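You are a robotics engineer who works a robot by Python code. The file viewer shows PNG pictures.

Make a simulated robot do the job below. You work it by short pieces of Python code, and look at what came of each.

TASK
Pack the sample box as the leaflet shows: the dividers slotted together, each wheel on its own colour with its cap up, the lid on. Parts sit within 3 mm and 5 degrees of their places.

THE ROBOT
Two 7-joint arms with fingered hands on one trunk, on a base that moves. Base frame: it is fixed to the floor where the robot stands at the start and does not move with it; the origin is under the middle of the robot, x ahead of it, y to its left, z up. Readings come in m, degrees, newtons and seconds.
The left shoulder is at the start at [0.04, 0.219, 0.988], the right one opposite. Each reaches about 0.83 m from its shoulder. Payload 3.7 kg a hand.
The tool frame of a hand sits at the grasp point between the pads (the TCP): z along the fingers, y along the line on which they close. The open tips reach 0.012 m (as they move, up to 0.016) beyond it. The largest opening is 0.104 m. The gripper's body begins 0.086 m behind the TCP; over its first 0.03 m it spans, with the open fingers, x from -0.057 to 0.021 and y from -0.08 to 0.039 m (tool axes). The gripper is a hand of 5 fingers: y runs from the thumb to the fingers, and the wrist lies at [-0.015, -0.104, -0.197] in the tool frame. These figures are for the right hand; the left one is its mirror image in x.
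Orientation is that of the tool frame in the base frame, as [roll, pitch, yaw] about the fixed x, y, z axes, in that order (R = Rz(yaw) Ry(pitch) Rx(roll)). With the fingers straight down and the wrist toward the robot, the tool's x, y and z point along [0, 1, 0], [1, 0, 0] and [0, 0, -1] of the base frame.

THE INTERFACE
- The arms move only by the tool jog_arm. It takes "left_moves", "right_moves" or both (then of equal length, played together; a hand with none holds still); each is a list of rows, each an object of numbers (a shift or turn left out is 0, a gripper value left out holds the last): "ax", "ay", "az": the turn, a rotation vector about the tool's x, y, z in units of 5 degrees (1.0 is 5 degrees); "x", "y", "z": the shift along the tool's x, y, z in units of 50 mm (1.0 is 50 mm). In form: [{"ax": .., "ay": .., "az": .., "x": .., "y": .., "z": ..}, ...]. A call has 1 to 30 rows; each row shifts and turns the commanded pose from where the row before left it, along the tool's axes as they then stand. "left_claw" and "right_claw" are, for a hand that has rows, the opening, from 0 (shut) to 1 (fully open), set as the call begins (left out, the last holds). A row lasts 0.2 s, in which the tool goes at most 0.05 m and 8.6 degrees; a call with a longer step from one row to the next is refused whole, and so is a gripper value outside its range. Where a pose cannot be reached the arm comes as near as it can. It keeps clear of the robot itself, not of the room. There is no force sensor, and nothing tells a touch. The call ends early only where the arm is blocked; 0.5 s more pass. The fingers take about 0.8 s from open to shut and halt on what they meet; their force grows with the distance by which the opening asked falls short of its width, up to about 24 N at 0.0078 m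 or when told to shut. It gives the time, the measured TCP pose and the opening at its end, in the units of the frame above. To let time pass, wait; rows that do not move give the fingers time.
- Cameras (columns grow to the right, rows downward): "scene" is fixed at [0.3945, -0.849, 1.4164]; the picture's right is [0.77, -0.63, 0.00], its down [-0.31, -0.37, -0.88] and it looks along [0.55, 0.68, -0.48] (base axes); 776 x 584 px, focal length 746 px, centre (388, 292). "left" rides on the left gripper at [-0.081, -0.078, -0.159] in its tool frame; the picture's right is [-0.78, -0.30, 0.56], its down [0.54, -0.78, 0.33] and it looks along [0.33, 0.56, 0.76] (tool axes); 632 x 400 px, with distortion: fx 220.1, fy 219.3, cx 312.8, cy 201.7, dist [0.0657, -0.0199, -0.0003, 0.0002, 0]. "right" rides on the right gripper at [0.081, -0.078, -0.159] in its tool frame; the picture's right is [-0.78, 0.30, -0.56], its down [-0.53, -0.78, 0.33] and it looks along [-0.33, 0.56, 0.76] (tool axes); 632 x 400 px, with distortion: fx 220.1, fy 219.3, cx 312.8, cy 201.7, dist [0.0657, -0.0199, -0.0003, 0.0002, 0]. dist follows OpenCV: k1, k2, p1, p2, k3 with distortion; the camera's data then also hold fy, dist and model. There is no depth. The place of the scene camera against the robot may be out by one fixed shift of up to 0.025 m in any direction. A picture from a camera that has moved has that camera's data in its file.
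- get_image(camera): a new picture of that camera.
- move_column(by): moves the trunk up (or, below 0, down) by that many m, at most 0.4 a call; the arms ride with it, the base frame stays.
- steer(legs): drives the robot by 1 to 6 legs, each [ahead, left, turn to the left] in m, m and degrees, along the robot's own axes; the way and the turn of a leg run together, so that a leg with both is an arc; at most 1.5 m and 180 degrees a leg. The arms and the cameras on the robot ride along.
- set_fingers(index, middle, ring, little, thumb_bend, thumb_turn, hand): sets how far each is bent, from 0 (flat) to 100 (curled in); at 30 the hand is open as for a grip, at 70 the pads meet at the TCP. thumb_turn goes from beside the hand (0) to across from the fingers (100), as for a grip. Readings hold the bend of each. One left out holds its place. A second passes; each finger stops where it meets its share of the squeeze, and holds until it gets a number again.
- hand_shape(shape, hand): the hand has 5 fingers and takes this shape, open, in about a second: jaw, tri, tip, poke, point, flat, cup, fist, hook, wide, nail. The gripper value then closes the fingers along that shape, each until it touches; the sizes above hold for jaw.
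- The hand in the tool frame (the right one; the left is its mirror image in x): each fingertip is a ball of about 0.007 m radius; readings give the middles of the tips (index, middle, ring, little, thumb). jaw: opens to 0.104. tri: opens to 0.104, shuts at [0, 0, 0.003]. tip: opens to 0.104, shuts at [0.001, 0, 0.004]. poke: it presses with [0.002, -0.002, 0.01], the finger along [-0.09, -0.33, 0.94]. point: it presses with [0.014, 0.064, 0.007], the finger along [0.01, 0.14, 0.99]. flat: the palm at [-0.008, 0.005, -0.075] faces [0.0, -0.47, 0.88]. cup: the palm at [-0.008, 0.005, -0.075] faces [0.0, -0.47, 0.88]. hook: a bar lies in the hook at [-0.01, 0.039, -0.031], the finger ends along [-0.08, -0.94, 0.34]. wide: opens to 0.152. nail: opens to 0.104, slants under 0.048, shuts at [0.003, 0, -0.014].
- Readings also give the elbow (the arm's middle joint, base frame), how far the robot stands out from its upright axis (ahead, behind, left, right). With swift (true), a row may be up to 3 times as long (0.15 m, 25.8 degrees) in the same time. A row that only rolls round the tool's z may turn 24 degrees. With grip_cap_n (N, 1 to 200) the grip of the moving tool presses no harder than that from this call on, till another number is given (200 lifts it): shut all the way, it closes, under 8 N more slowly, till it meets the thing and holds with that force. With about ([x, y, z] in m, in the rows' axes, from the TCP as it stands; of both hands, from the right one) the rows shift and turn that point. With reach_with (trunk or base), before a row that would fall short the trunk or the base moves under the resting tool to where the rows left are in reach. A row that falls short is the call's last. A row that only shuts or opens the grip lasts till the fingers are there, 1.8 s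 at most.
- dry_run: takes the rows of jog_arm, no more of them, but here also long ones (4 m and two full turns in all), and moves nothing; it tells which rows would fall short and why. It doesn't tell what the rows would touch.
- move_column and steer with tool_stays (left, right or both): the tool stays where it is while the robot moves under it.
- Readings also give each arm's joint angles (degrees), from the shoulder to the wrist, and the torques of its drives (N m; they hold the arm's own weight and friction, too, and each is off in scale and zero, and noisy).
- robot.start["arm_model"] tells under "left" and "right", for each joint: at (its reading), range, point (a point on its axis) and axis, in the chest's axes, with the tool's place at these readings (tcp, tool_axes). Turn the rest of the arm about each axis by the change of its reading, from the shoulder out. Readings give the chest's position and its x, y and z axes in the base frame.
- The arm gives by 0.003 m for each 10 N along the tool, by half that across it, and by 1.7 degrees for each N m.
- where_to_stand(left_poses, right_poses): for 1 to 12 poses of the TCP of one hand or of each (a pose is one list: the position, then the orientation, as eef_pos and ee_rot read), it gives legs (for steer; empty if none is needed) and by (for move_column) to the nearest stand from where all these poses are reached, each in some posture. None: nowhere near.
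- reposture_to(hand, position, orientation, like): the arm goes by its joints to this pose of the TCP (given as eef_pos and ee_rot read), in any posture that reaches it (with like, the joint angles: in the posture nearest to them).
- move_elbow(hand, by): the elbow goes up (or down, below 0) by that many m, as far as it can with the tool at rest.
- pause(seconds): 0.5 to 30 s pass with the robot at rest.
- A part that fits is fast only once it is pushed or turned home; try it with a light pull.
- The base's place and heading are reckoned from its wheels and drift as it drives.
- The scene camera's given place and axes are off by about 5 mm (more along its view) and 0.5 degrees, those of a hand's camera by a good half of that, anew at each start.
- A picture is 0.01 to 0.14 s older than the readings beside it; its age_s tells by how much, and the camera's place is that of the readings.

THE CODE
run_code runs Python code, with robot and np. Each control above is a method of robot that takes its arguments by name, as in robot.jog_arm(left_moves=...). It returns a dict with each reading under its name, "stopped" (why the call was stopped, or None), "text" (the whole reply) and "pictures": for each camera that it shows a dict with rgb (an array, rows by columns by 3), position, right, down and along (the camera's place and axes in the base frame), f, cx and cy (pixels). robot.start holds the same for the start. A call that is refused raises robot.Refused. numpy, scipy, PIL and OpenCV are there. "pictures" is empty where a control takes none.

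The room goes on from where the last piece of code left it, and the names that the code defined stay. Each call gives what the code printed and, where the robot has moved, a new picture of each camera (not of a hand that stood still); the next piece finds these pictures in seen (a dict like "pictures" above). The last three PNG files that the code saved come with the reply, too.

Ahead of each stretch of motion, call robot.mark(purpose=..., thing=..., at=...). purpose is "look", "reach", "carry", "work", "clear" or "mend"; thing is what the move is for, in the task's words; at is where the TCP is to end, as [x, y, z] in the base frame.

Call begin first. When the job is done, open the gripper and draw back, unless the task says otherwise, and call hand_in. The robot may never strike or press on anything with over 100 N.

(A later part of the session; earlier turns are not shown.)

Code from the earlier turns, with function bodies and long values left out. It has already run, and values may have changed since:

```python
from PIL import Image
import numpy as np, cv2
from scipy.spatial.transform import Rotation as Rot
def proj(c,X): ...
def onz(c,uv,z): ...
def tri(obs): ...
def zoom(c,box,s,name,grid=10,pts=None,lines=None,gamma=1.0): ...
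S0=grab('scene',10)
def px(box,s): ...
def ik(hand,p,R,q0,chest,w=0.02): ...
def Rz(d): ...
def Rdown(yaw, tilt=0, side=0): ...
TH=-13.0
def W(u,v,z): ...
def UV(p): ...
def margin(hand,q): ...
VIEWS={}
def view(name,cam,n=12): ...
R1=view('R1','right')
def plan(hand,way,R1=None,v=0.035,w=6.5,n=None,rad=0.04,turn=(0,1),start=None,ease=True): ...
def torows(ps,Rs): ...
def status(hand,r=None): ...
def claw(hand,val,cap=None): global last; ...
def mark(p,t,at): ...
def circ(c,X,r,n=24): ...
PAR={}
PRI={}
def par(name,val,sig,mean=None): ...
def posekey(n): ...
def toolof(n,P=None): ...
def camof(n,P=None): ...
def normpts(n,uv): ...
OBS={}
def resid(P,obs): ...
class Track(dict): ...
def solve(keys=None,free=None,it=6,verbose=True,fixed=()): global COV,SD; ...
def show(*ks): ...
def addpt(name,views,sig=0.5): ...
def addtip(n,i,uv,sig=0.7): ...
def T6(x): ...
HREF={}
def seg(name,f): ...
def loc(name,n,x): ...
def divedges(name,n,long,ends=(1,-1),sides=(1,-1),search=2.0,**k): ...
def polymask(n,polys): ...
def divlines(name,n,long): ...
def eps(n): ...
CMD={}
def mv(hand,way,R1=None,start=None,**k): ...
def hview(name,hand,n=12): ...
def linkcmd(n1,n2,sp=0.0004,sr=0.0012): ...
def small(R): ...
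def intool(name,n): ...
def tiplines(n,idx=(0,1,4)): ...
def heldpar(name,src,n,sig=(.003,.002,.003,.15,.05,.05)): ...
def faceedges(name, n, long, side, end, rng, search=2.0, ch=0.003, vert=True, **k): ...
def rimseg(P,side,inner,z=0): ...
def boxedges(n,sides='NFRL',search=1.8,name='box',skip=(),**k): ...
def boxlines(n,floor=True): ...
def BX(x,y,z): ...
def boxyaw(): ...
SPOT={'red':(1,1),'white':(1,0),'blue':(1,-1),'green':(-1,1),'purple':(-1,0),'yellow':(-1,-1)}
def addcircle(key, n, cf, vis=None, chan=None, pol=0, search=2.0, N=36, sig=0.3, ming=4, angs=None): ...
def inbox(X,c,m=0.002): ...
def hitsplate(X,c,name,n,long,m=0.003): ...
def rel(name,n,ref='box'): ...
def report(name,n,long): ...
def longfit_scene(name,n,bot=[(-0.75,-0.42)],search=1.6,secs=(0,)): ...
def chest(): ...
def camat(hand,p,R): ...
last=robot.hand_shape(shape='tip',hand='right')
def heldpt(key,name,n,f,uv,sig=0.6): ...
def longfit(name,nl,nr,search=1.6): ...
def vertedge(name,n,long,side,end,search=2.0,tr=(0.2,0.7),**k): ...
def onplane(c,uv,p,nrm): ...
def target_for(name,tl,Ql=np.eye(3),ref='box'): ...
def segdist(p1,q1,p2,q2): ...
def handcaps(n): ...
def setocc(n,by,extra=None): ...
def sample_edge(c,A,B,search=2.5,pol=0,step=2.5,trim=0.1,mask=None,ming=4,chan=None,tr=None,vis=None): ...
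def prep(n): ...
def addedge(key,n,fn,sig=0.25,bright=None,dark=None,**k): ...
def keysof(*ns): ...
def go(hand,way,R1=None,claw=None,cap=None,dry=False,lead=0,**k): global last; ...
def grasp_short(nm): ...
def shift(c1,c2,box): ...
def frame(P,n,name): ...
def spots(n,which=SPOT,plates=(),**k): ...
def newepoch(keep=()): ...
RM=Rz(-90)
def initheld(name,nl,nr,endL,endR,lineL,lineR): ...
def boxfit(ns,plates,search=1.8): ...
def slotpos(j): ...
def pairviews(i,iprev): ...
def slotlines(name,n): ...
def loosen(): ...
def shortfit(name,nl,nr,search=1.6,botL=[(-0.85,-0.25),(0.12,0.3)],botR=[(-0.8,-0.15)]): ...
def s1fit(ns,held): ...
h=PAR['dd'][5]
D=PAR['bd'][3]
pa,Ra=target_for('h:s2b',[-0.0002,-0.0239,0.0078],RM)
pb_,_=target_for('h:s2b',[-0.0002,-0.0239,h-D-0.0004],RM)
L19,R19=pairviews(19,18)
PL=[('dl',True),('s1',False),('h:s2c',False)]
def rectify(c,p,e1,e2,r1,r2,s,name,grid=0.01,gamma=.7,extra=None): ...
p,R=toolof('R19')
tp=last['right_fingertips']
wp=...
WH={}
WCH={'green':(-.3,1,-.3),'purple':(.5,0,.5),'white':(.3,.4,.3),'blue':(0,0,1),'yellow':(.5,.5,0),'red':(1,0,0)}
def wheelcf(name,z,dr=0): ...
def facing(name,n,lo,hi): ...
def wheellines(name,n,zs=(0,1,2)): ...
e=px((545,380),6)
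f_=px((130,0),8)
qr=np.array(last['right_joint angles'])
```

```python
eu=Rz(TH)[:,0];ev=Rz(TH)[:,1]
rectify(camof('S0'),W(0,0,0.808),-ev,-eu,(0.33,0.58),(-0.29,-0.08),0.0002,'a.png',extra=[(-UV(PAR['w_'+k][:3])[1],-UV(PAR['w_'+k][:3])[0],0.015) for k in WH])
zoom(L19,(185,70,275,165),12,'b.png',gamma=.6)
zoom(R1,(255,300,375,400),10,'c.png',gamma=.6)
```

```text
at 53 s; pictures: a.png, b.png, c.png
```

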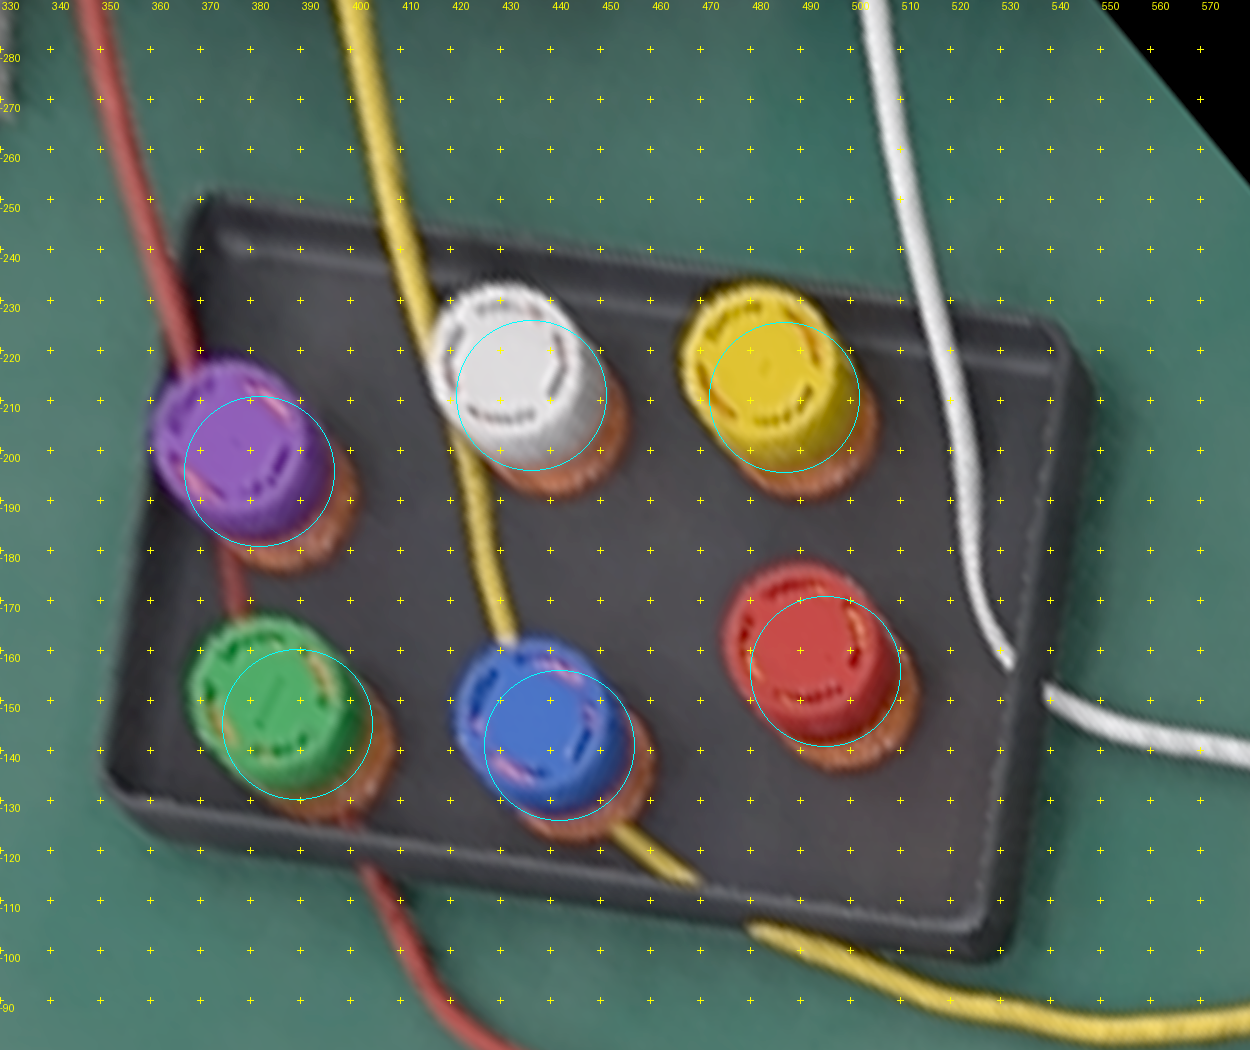

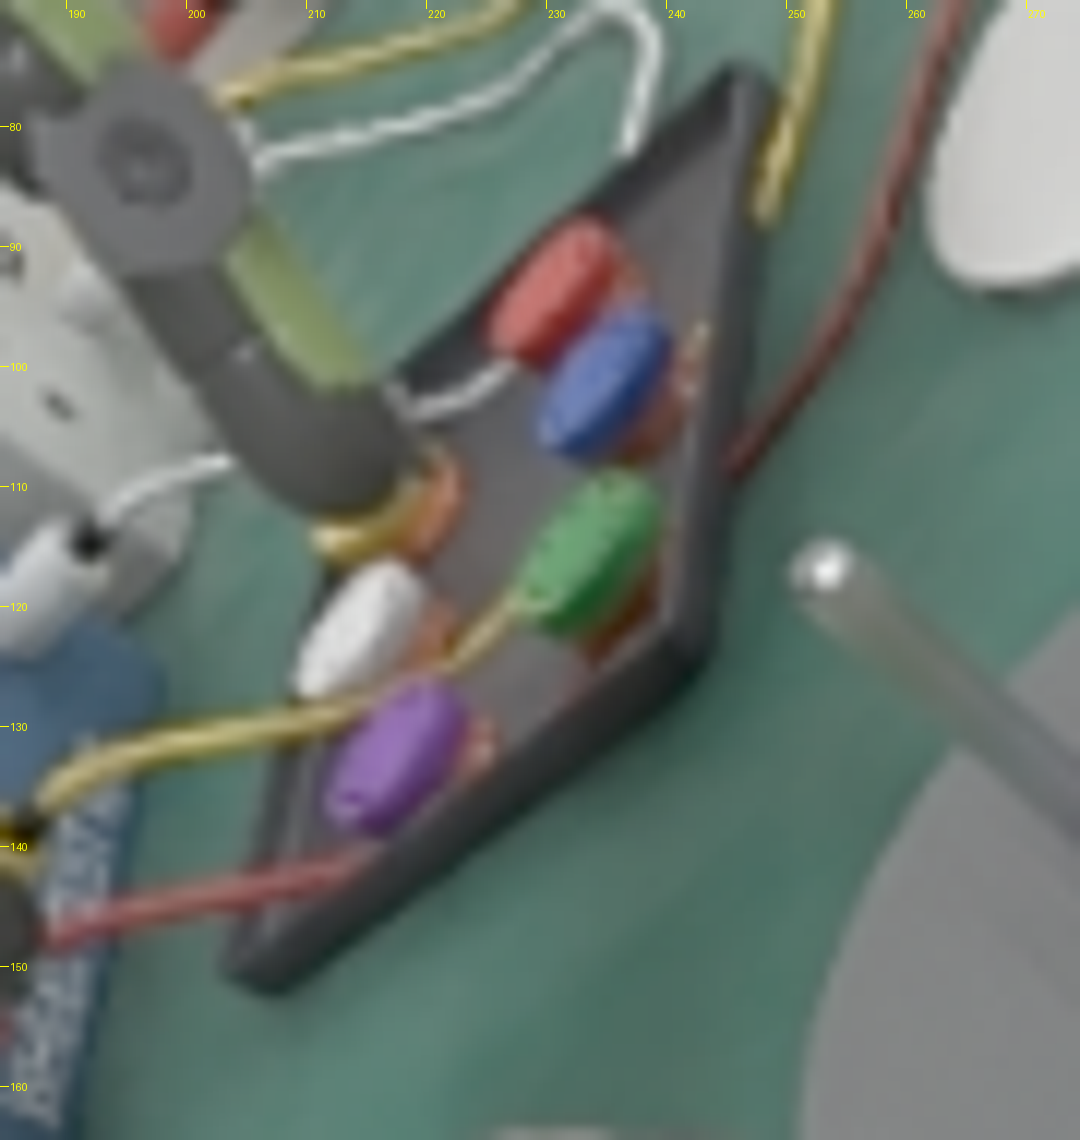

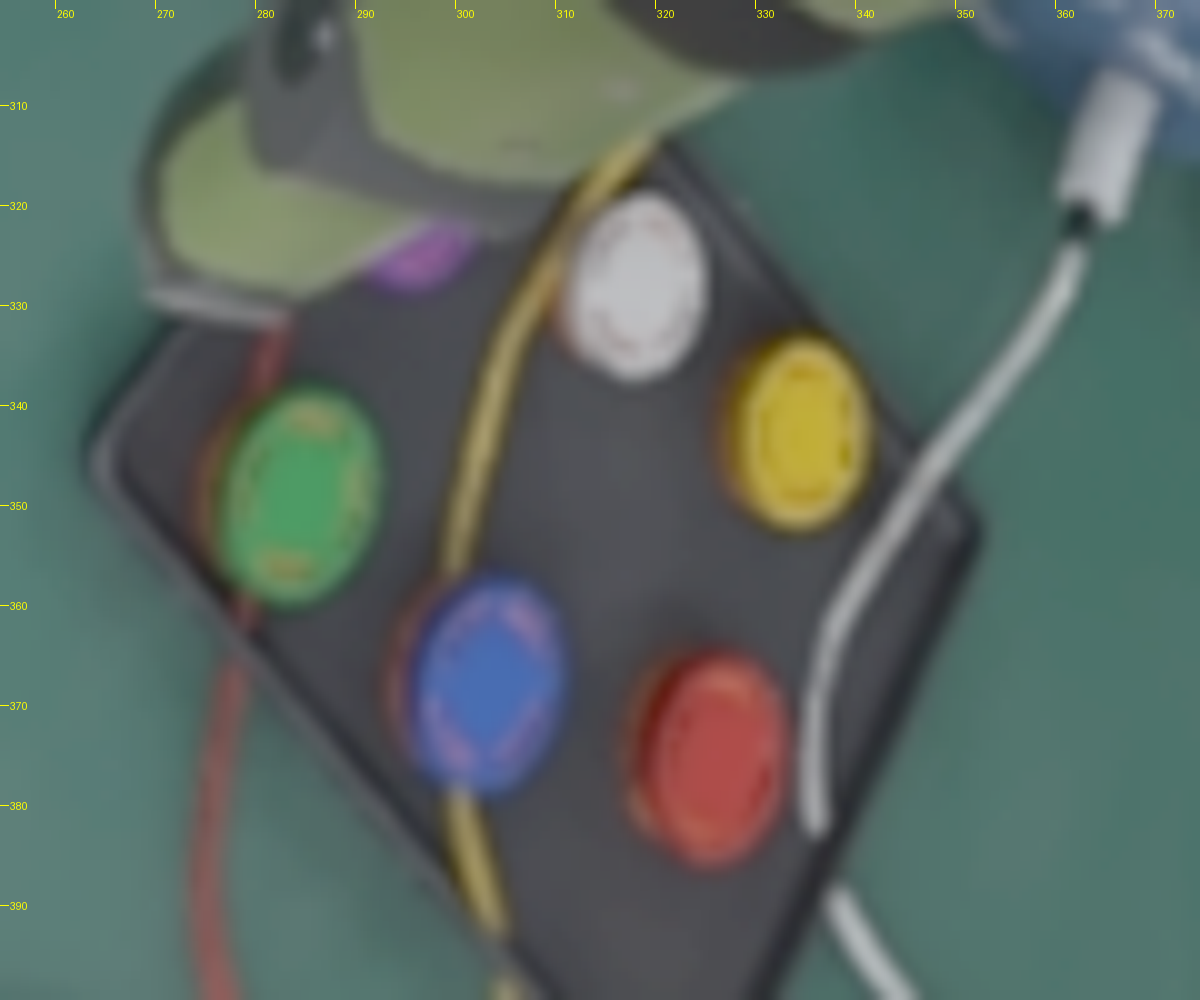

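```python
def go2(wl,Rl,wr,Rr,sl=None,sr=None,kl={},kr={},cl=None,cr=None,dry=False):
    global last
    sl=sl or CMD['left'];sr=sr or CMD['right']
    n=max(len(plan('left',wl,Rl,start=sl,**kl)[0]),len(plan('right',wr,Rr,start=sr,**kr)[0]))-1
    kw=dict(left_moves=torows(*plan('left',wl,Rl,start=sl,n=n,**kl)),right_moves=torows(*plan('right',wr,Rr,start=sr,n=n,**kr)))
    if dry: print(n,robot.dry_run(**kw)['text']);return
    if cl is not None: kw['left_claw']=cl
    if cr is not None: kw['right_claw']=cr
    last=robot.jog_arm(**kw);CMD['left']=(np.array(wl[-1]),Rl);CMD['right']=(np.array(wr[-1]),Rr);status('left');status('right')
q_,Q_=frame(PAR,'L19','h:s2c');par('s2',list(q_)+[0,0,Rot.from_matrix(Q_).as_euler('xyz')[2]],1e-3)
p0,Rl=toolof('L19');pl=W(0.07,0.19,0.875)
c_=camat('left',pl,Rl);print(proj(c_,[BX(x,y,0) for x in(-.05,.05) for y in(-.074,.074)]).round())
pr=PAR['w_red'][:3]+[0,0,0.045];Rr=Rdown(TH-15);pr0=toolof('R19')[0]
wl=[p0+[0,0,0.058],pl];wr=[W(0.125,-0.33,0.925),pr+[0,0,0.03],pr]
go2(wl,Rl,wr,Rr,toolof('L19'),toolof('R19'),dict(rad=0.025,v=0.03),dict(v=0.035,turn=(0,0.85)),dry=True)
mark('clear','second short divider',pl)
claw('left',0.16)
mark('reach','red wheel',pr)
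go2(wl,Rl,wr,Rr,toolof('L19'),toolof('R19'),dict(rad=0.025,v=0.03),dict(v=0.035,turn=(0,0.85)),cr=0.37)
print(last['right_fingertips'])
L20=hview('L20','left');R20=hview('R20','right');S20=view('S20','scene',4)
zoom(L20,(230,60,410,220),7,'a.png',lines=boxlines('L20',False),gamma=.8)
zoom(R20,(150,130,400,330),5,'b.png',lines=sum([wheellines('w_'+k,'R20',(0,)) for k in WH],[])+tiplines('R20',(0,4)),gamma=.7)
```

```text
[[355.  65.]
 [395. 118.]
 [304. 108.]
 [324. 167.]]
13 every row is in reach
left fingertips at the last pose, as now bent (base frame): [[1.101, 0.138, 0.871], [1.118, 0.134, 0.871], [1.137, 0.148, 0.939], [1.149, 0.147, 0.944], [1.112, 0.149, 0.87]]
right fingertips at the last pose, as now bent (base frame): [[1.064, -0.56, 0.857], [1.031, -0.553, 0.908], [1.021, -0.566, 0.916], [1.014, -0.576, 0.923], [1.014, -0.534, 0.858]]
left stopped: None t 54.6 pos [ 1.0157 -0.0651  0.8201] uv [ 0.0255 -0.0317  0.8201] rot [174.3, 0.1, -9.5] gap 0.0156 q [54.1, 18.2, -66.3, 89.4, 83.3, -65.8, -42.6]
  tips [[-0.0096, 0.0142, 0.004], [0.0091, 0.015, 0.0043], [0.0253, -0.0071, -0.0574], [0.0375, -0.0079, -0.064], [0.0003, -0.0164, 0.0028]] [63.0, 64.0, 97.0, 98.0, 64.0, 100.0]
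left stopped: None t 57.7 pos [1.1103 0.1408 0.8733] uv [0.0713 0.1902 0.8733] rot [174.3, 0.2, -9.5] gap 0.0156 q [60.4, 34.2, -53.7, 73.4, 101.4, -84.3, -69.6]
right stopped: None t 57.7 pos [ 1.0389 -0.5451  0.8607] uv [ 0.1561 -0.4942  0.8607] rot [-179.8, -0.1, 62.4] gap 0.0385 q [43.1, 91.4, -60.4, 100.0, -122.1, 46.0, -126.8]
[[-0.0003, 0.027, 0.0037], [-0.0095, -0.0047, -0.0466], [-0.0241, -0.0073, -0.0544], [-0.0372, -0.0082, -0.0622], [-0.0009, -0.0268, 0.0031]]
view L20 read - cmd mm [ 1.75  0.19 -0.9 ] deg [-0.12  0.04 -0.06]
view R20 read - cmd mm [ 0.13  0.62 -0.02] deg [0.17 0.17 0.46]
at 58 s; pictures: scene, right, left, a.png, b.png
```

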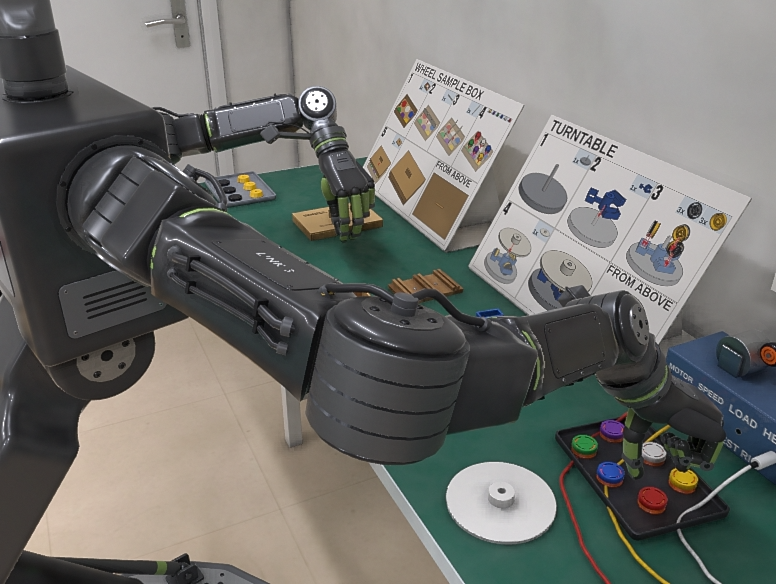

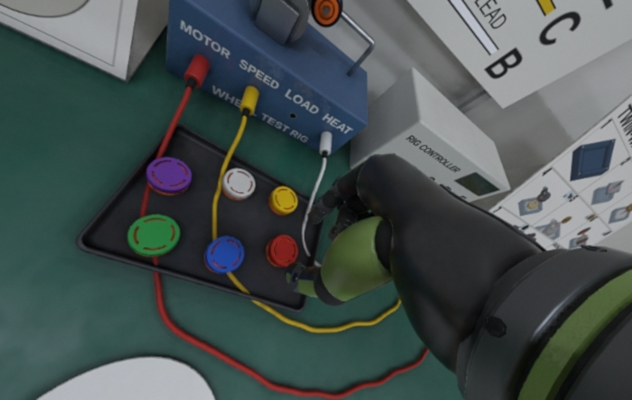

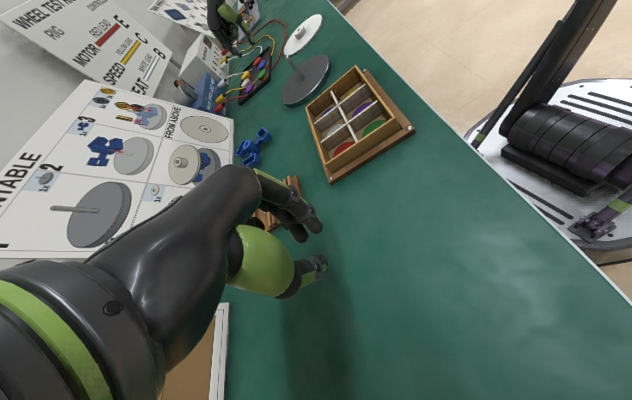

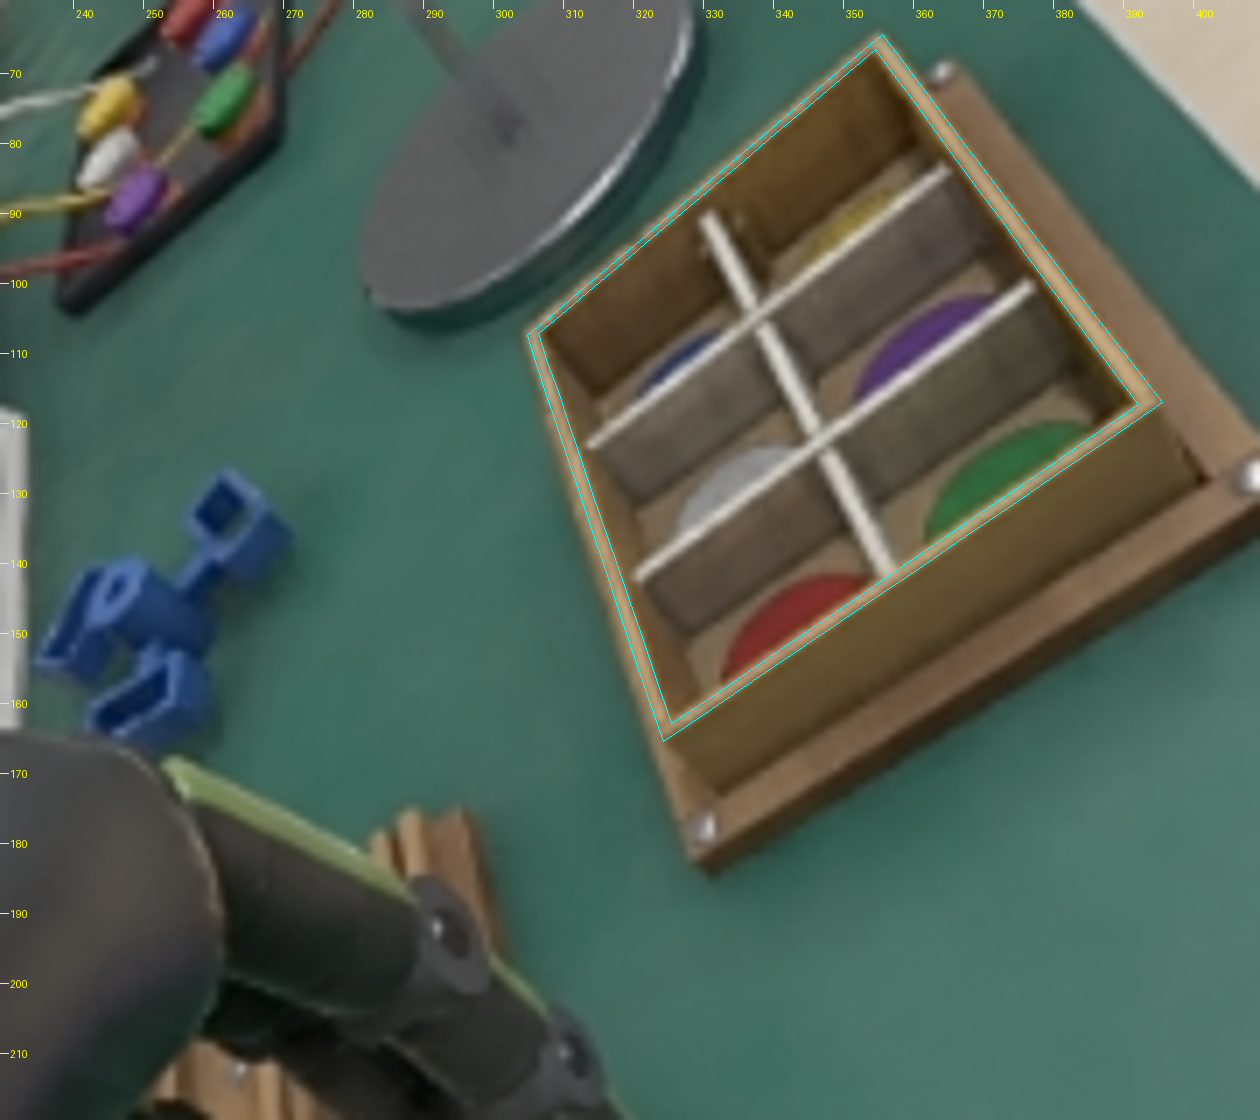

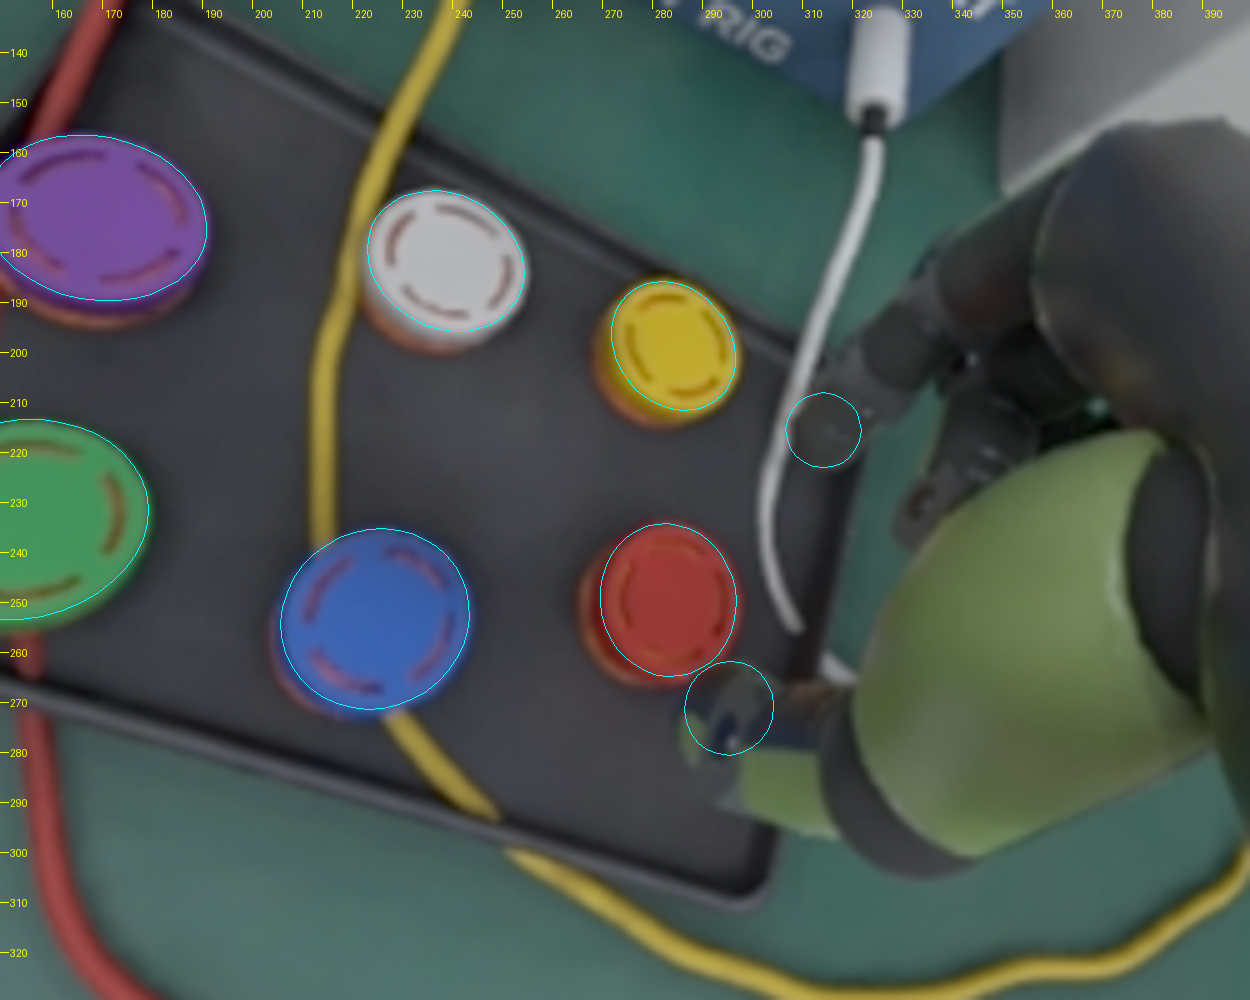

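```python
HR=[(632,250),(545,245),(440,182),(400,153),(370,153),(350,165),(325,185),(305,208),(306,224),(322,226),(325,245),(318,262),(290,260),(283,270),(284,286),(298,298),(335,308),(390,300),(440,370),(470,400),(632,400)]
polymask('R20',[HR])
for k in WH: PRI['w_'+k][1][2]=0.01
def wheelfit(nm,k,n,search=1.8,bot=True,vis2=None,near=True):
    both=lambda f:(f if vis2 is None else (lambda X,c:f(X,c) and vis2(X,c)))
    addcircle((nm,'top'),n,wheelcf(nm,0),vis=both(facing(nm,n,-1,-0.05)),chan=WCH[k] if k else 'any',pol=1,search=search,N=36)
    if near: addcircle((nm,'topn'),n,wheelcf(nm,0),vis=both(facing(nm,n,0.5,1)),chan=WCH[k],pol=1,search=1.2,N=36,sig=0.5,ming=8)
    if bot: addcircle((nm,'bot'),n,wheelcf(nm,2),vis=both(facing(nm,n,0.3,1)),chan=(1,0,0),pol=1,search=search,N=36,sig=0.4)
for rep in range(3):
    for k in WH: wheelfit('w_'+k,k,'R20',near=rep>0)
    solve(keysof('S0','R20')+['wz'],free=['wd','m_scene','v_R20']+['w_'+k for k in WH])
show('wd','v_R20','m_scene')
for k in WH: print(k,UV(PAR['w_'+k][:3]),SD['w_'+k][:3]*1000)
zoom(R20,(70,110,330,320),5,'a.png',lines=sum([wheellines('w_'+k,'R20',(0,2)) for k in WH],[]),gamma=.7)
ex=[(-UV(PAR['w_'+k][:3])[1],-UV(PAR['w_'+k][:3])[0],0.015) for k in WH]
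rectify(camof('R20'),W(0,0,0.808),-ev,-eu,(0.33,0.58),(-0.29,-0.08),0.0002,'b.png',extra=ex)
rectify(camof('S0'),W(0,0,0.808),-ev,-eu,(0.33,0.58),(-0.29,-0.08),0.0002,'c.png',extra=ex)
```

```text
rms px {'S0': 0.21, 'R20': 0.39}
rms px {'S0': 0.21, 'R20': 0.28}
rms px {'S0': 0.21, 'R20': 0.28}
wd [15.16 11.46  7.  ] +- [0.06 0.17 3.  ]
v_R20 [-0.   -0.17 -0.21 -0.07  0.02 -0.29] +- [0.45 0.43 0.42 1.45 1.46 1.27]
m_scene [21.55 11.56  7.49 -7.37 -1.5  -4.78] +- [0.97 1.38 1.37 0.98 1.18 0.86]
green [ 0.1444 -0.39    0.8162] [0.5315 0.4387 0.6138]
purple [ 0.195  -0.3824  0.8162] [0.6124 0.4387 0.6119]
white [ 0.2101 -0.4367  0.8162] [0.6122 0.452  0.6075]
blue [ 0.1403 -0.4421  0.8161] [0.5135 0.4376 0.6014]
yellow [ 0.2098 -0.4871  0.8161] [0.5967 0.4844 0.6004]
red [ 0.1551 -0.4953  0.8161] [0.5341 0.4725 0.6001]
at 58 s; pictures: a.png, b.png, c.png
```

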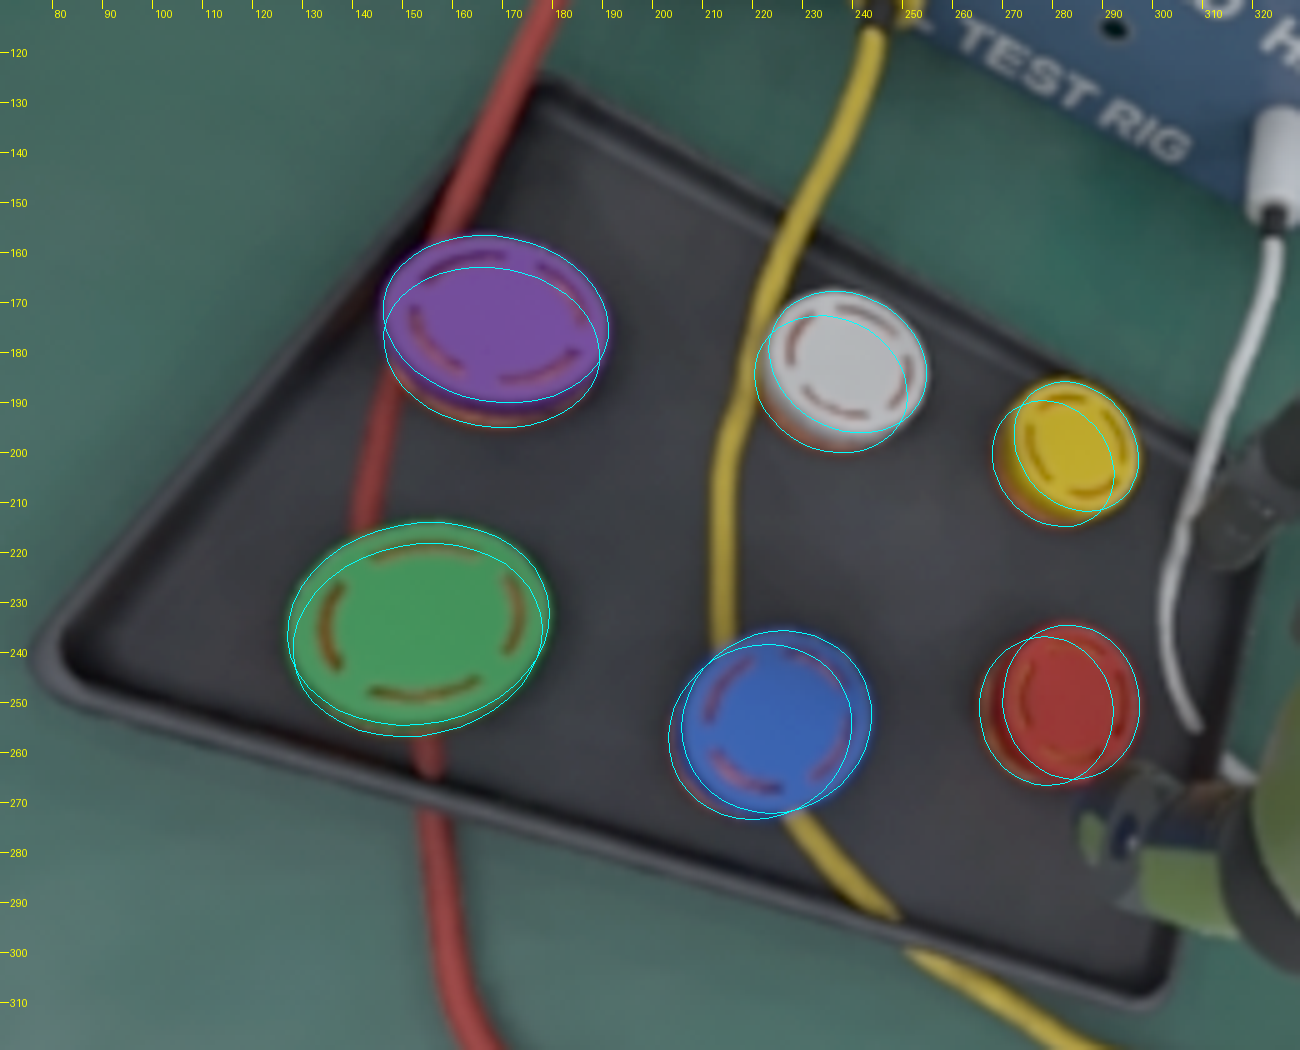

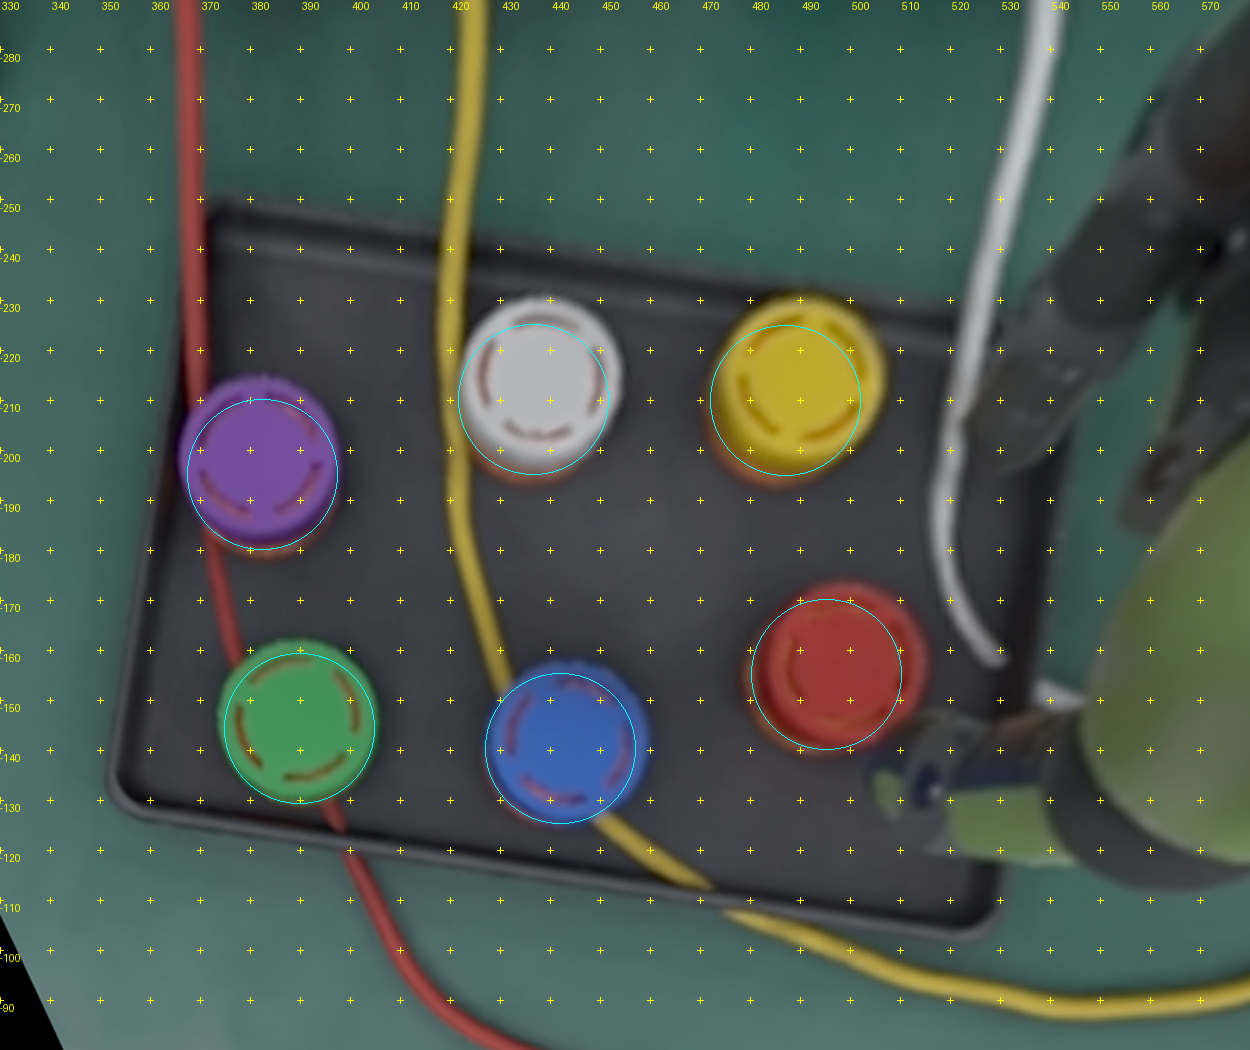

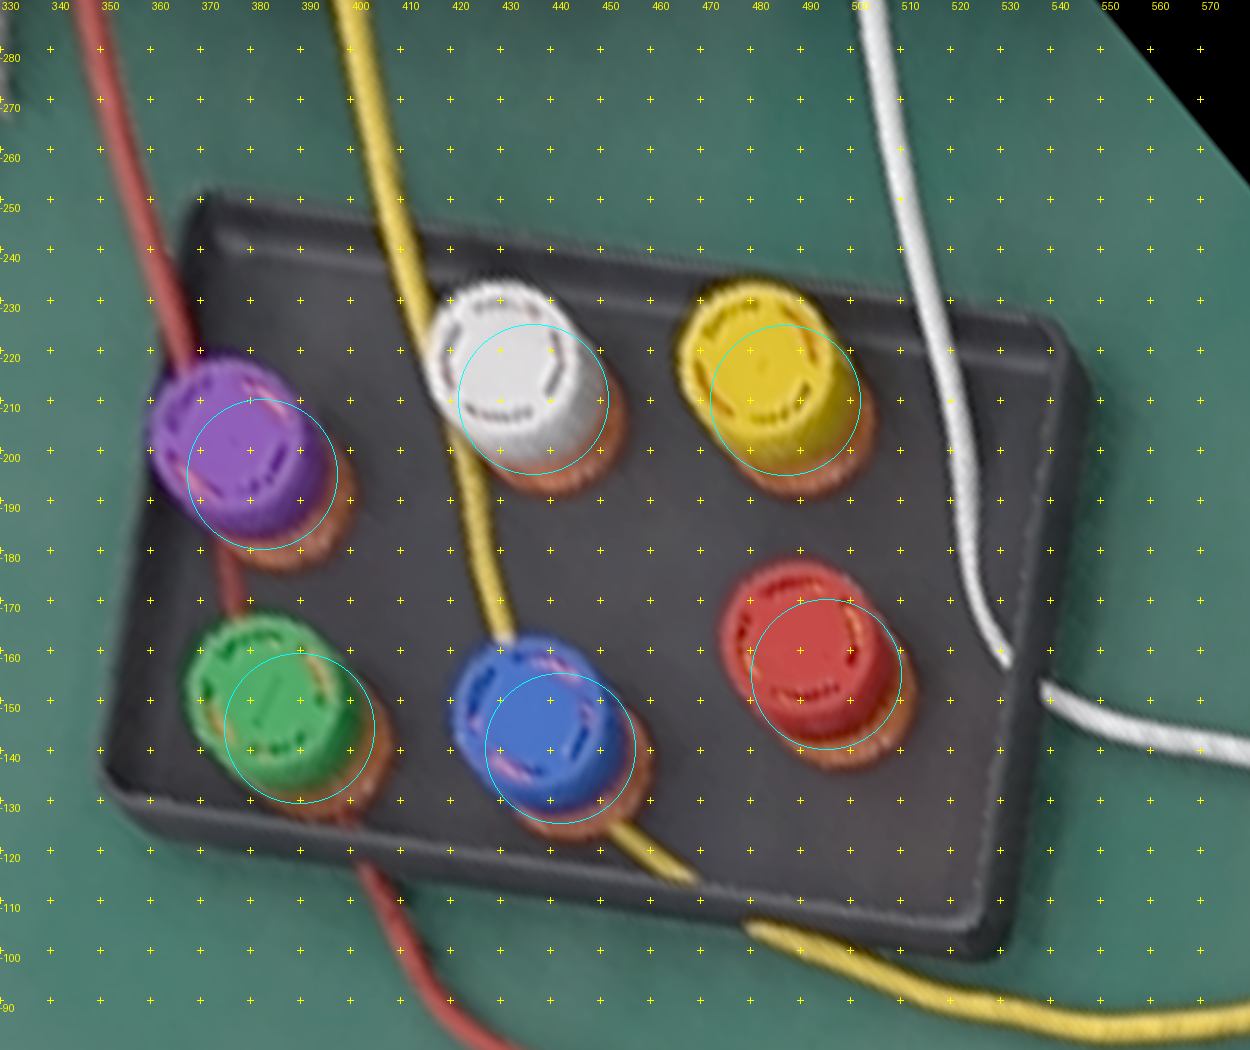

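```python
def wheelgrasp(k,depth=0.0028): return PAR['w_'+k][:3]+[0,0,0.0033-depth]
pg=wheelgrasp('red')
mark('reach','red wheel',pg)
mv('right',[pg],Rdown(TH-15),start=toolof('R20'),v=0.012)
R21=hview('R21','right');S21=view('S21','scene',4);polymask('R21',[HR])
def trayfit(n,ks,skip=()):
    setocc(n,[n])
    for rep in range(2):
        for k in ks: wheelfit('w_'+k,k,n,search=2.5 if rep==0 else 1.6,near=rep>0)
        solve(keysof(n),free=['v_'+n],verbose=rep==1)
    p,R=toolof(n);c=VIEWS[n];print('fit - cmd',np.round((p-c['cmd'][0])@Rz(TH)*1000,2))
trayfit('R21',WH)
print('wheel in tool',intool('w_red','R21')[0]*1000,last['right_fingertips'])
def tipsin(n,ref,idx=(0,4)):
    p,R=toolof(ref);return [circ(camof(n),X,0.007) for X in (np.array(VIEWS[ref]['tips'])[list(idx)]@R.T+p)]
zoom(R21,(250,180,370,300),9,'a.png',lines=wheellines('w_red','R21',(0,))+tiplines('R21',(0,4)),gamma=.6)
zoom(S21,(605,450,715,535),11,'b.png',lines=tipsin('S21','R21'),gamma=.6)
```

```text
right stopped: None t 59.2 pos [ 1.0369 -0.5478  0.8173] uv [ 0.1547 -0.4972  0.8173] rot [179.7, -0.2, 61.8] gap 0.0385 q [39.6, 88.5, -63.1, 97.3, -128.7, 41.1, -121.0]
  rows 6 err mm [-0.4 -1.9  0.7] rot err [ 0.11 -0.34 -0.2 ]
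view R21 read - cmd mm [-0.32 -1.41  0.6 ] deg [ 0.1  -0.27 -0.14]
rms px {'R21': 0.25}
fit - cmd [ 0.67 -0.63  0.8 ]
wheel in tool [ 0.4332 -0.8191  1.2965] [[-0.0003, 0.027, 0.0037], [-0.0095, -0.0047, -0.0466], [-0.0241, -0.0073, -0.0544], [-0.0372, -0.0082, -0.0622], [-0.0009, -0.0268, 0.0031]]
at 59 s; pictures: scene, right, a.png, b.png
```

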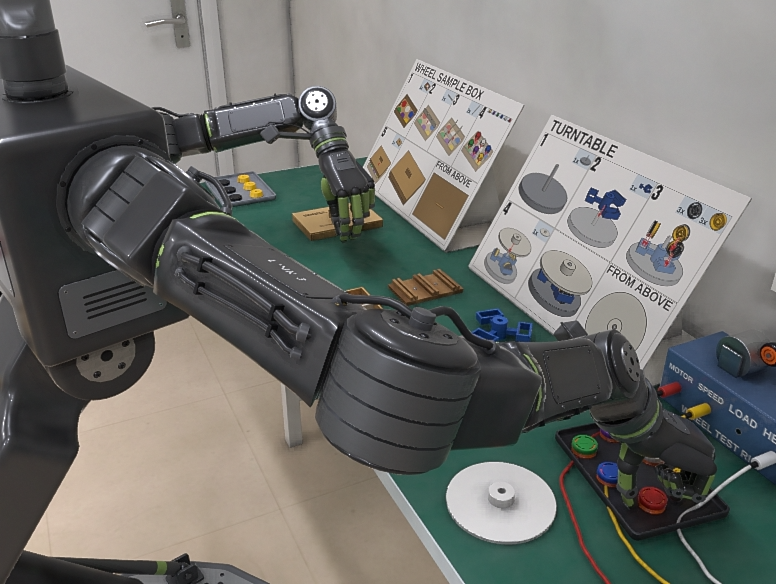

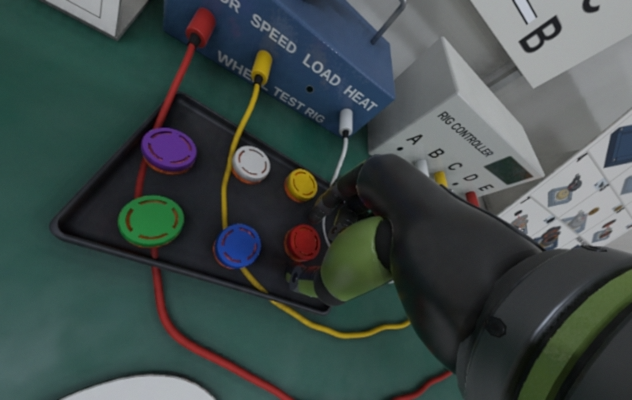

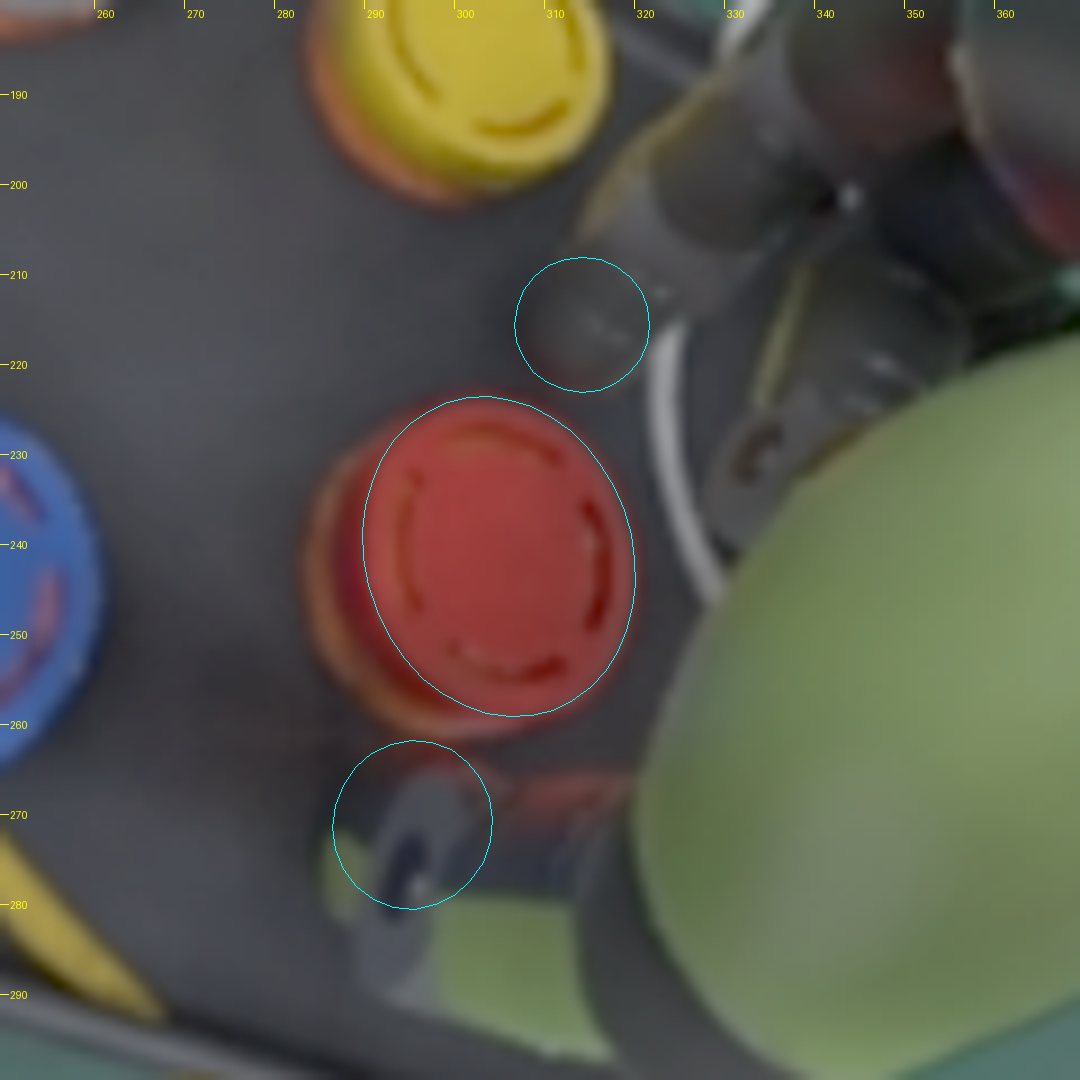

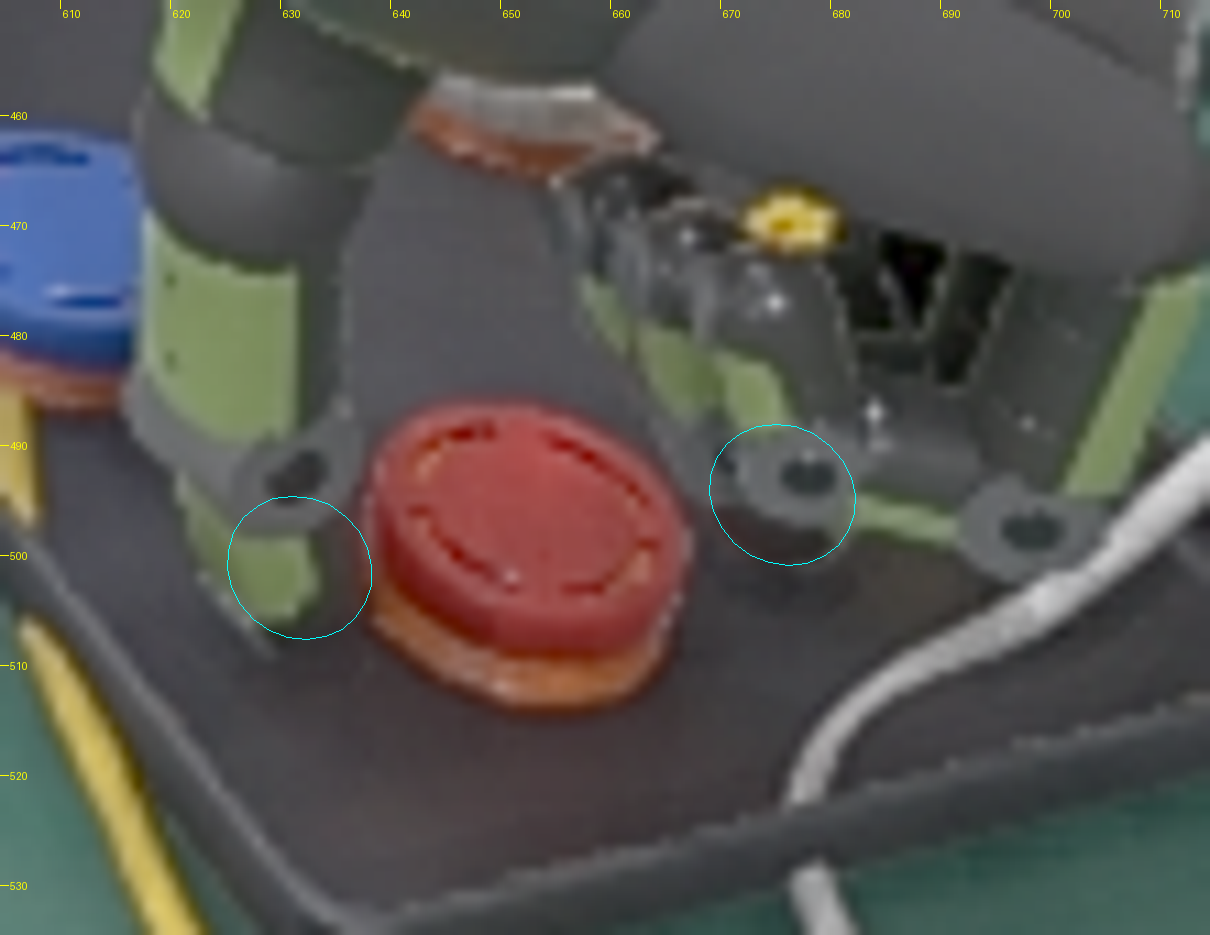

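```python
mark('reach','red wheel',CMD['right'][0])
claw('right',0.0,cap=5)
R22=hview('R22','right');S22=view('S22','scene',4)
zoom(R22,(250,180,370,300),9,'a.png',lines=wheellines('w_red','R22',(0,))+tiplines('R22',(0,4)),gamma=.6)
zoom(S22,(605,450,715,535),11,'b.png',lines=tipsin('S22','R22')+wheellines('w_red','S22',(0,2)),gamma=.6)
```

```text
right stopped: None t 60.5 pos [ 1.0381 -0.549   0.8169] uv [ 0.1562 -0.4981  0.8169] rot [179.7, -0.1, 61.8] gap 0.0252 q [39.6, 88.4, -63.1, 97.2, -128.8, 41.0, -121.0]
  tips [[-0.0002, 0.0198, 0.0036], [-0.0097, -0.0037, -0.0516], [-0.025, -0.0078, -0.059], [-0.0362, -0.008, -0.0652], [-0.0005, -0.0214, 0.0034]] [60.0, 95.0, 97.0, 99.0, 60.0, 100.0]
view R22 read - cmd mm [ 1.06 -2.01  0.58] deg [ 0.06 -0.28 -0.13]
at 61 s; pictures: scene, right, a.png, b.png
```

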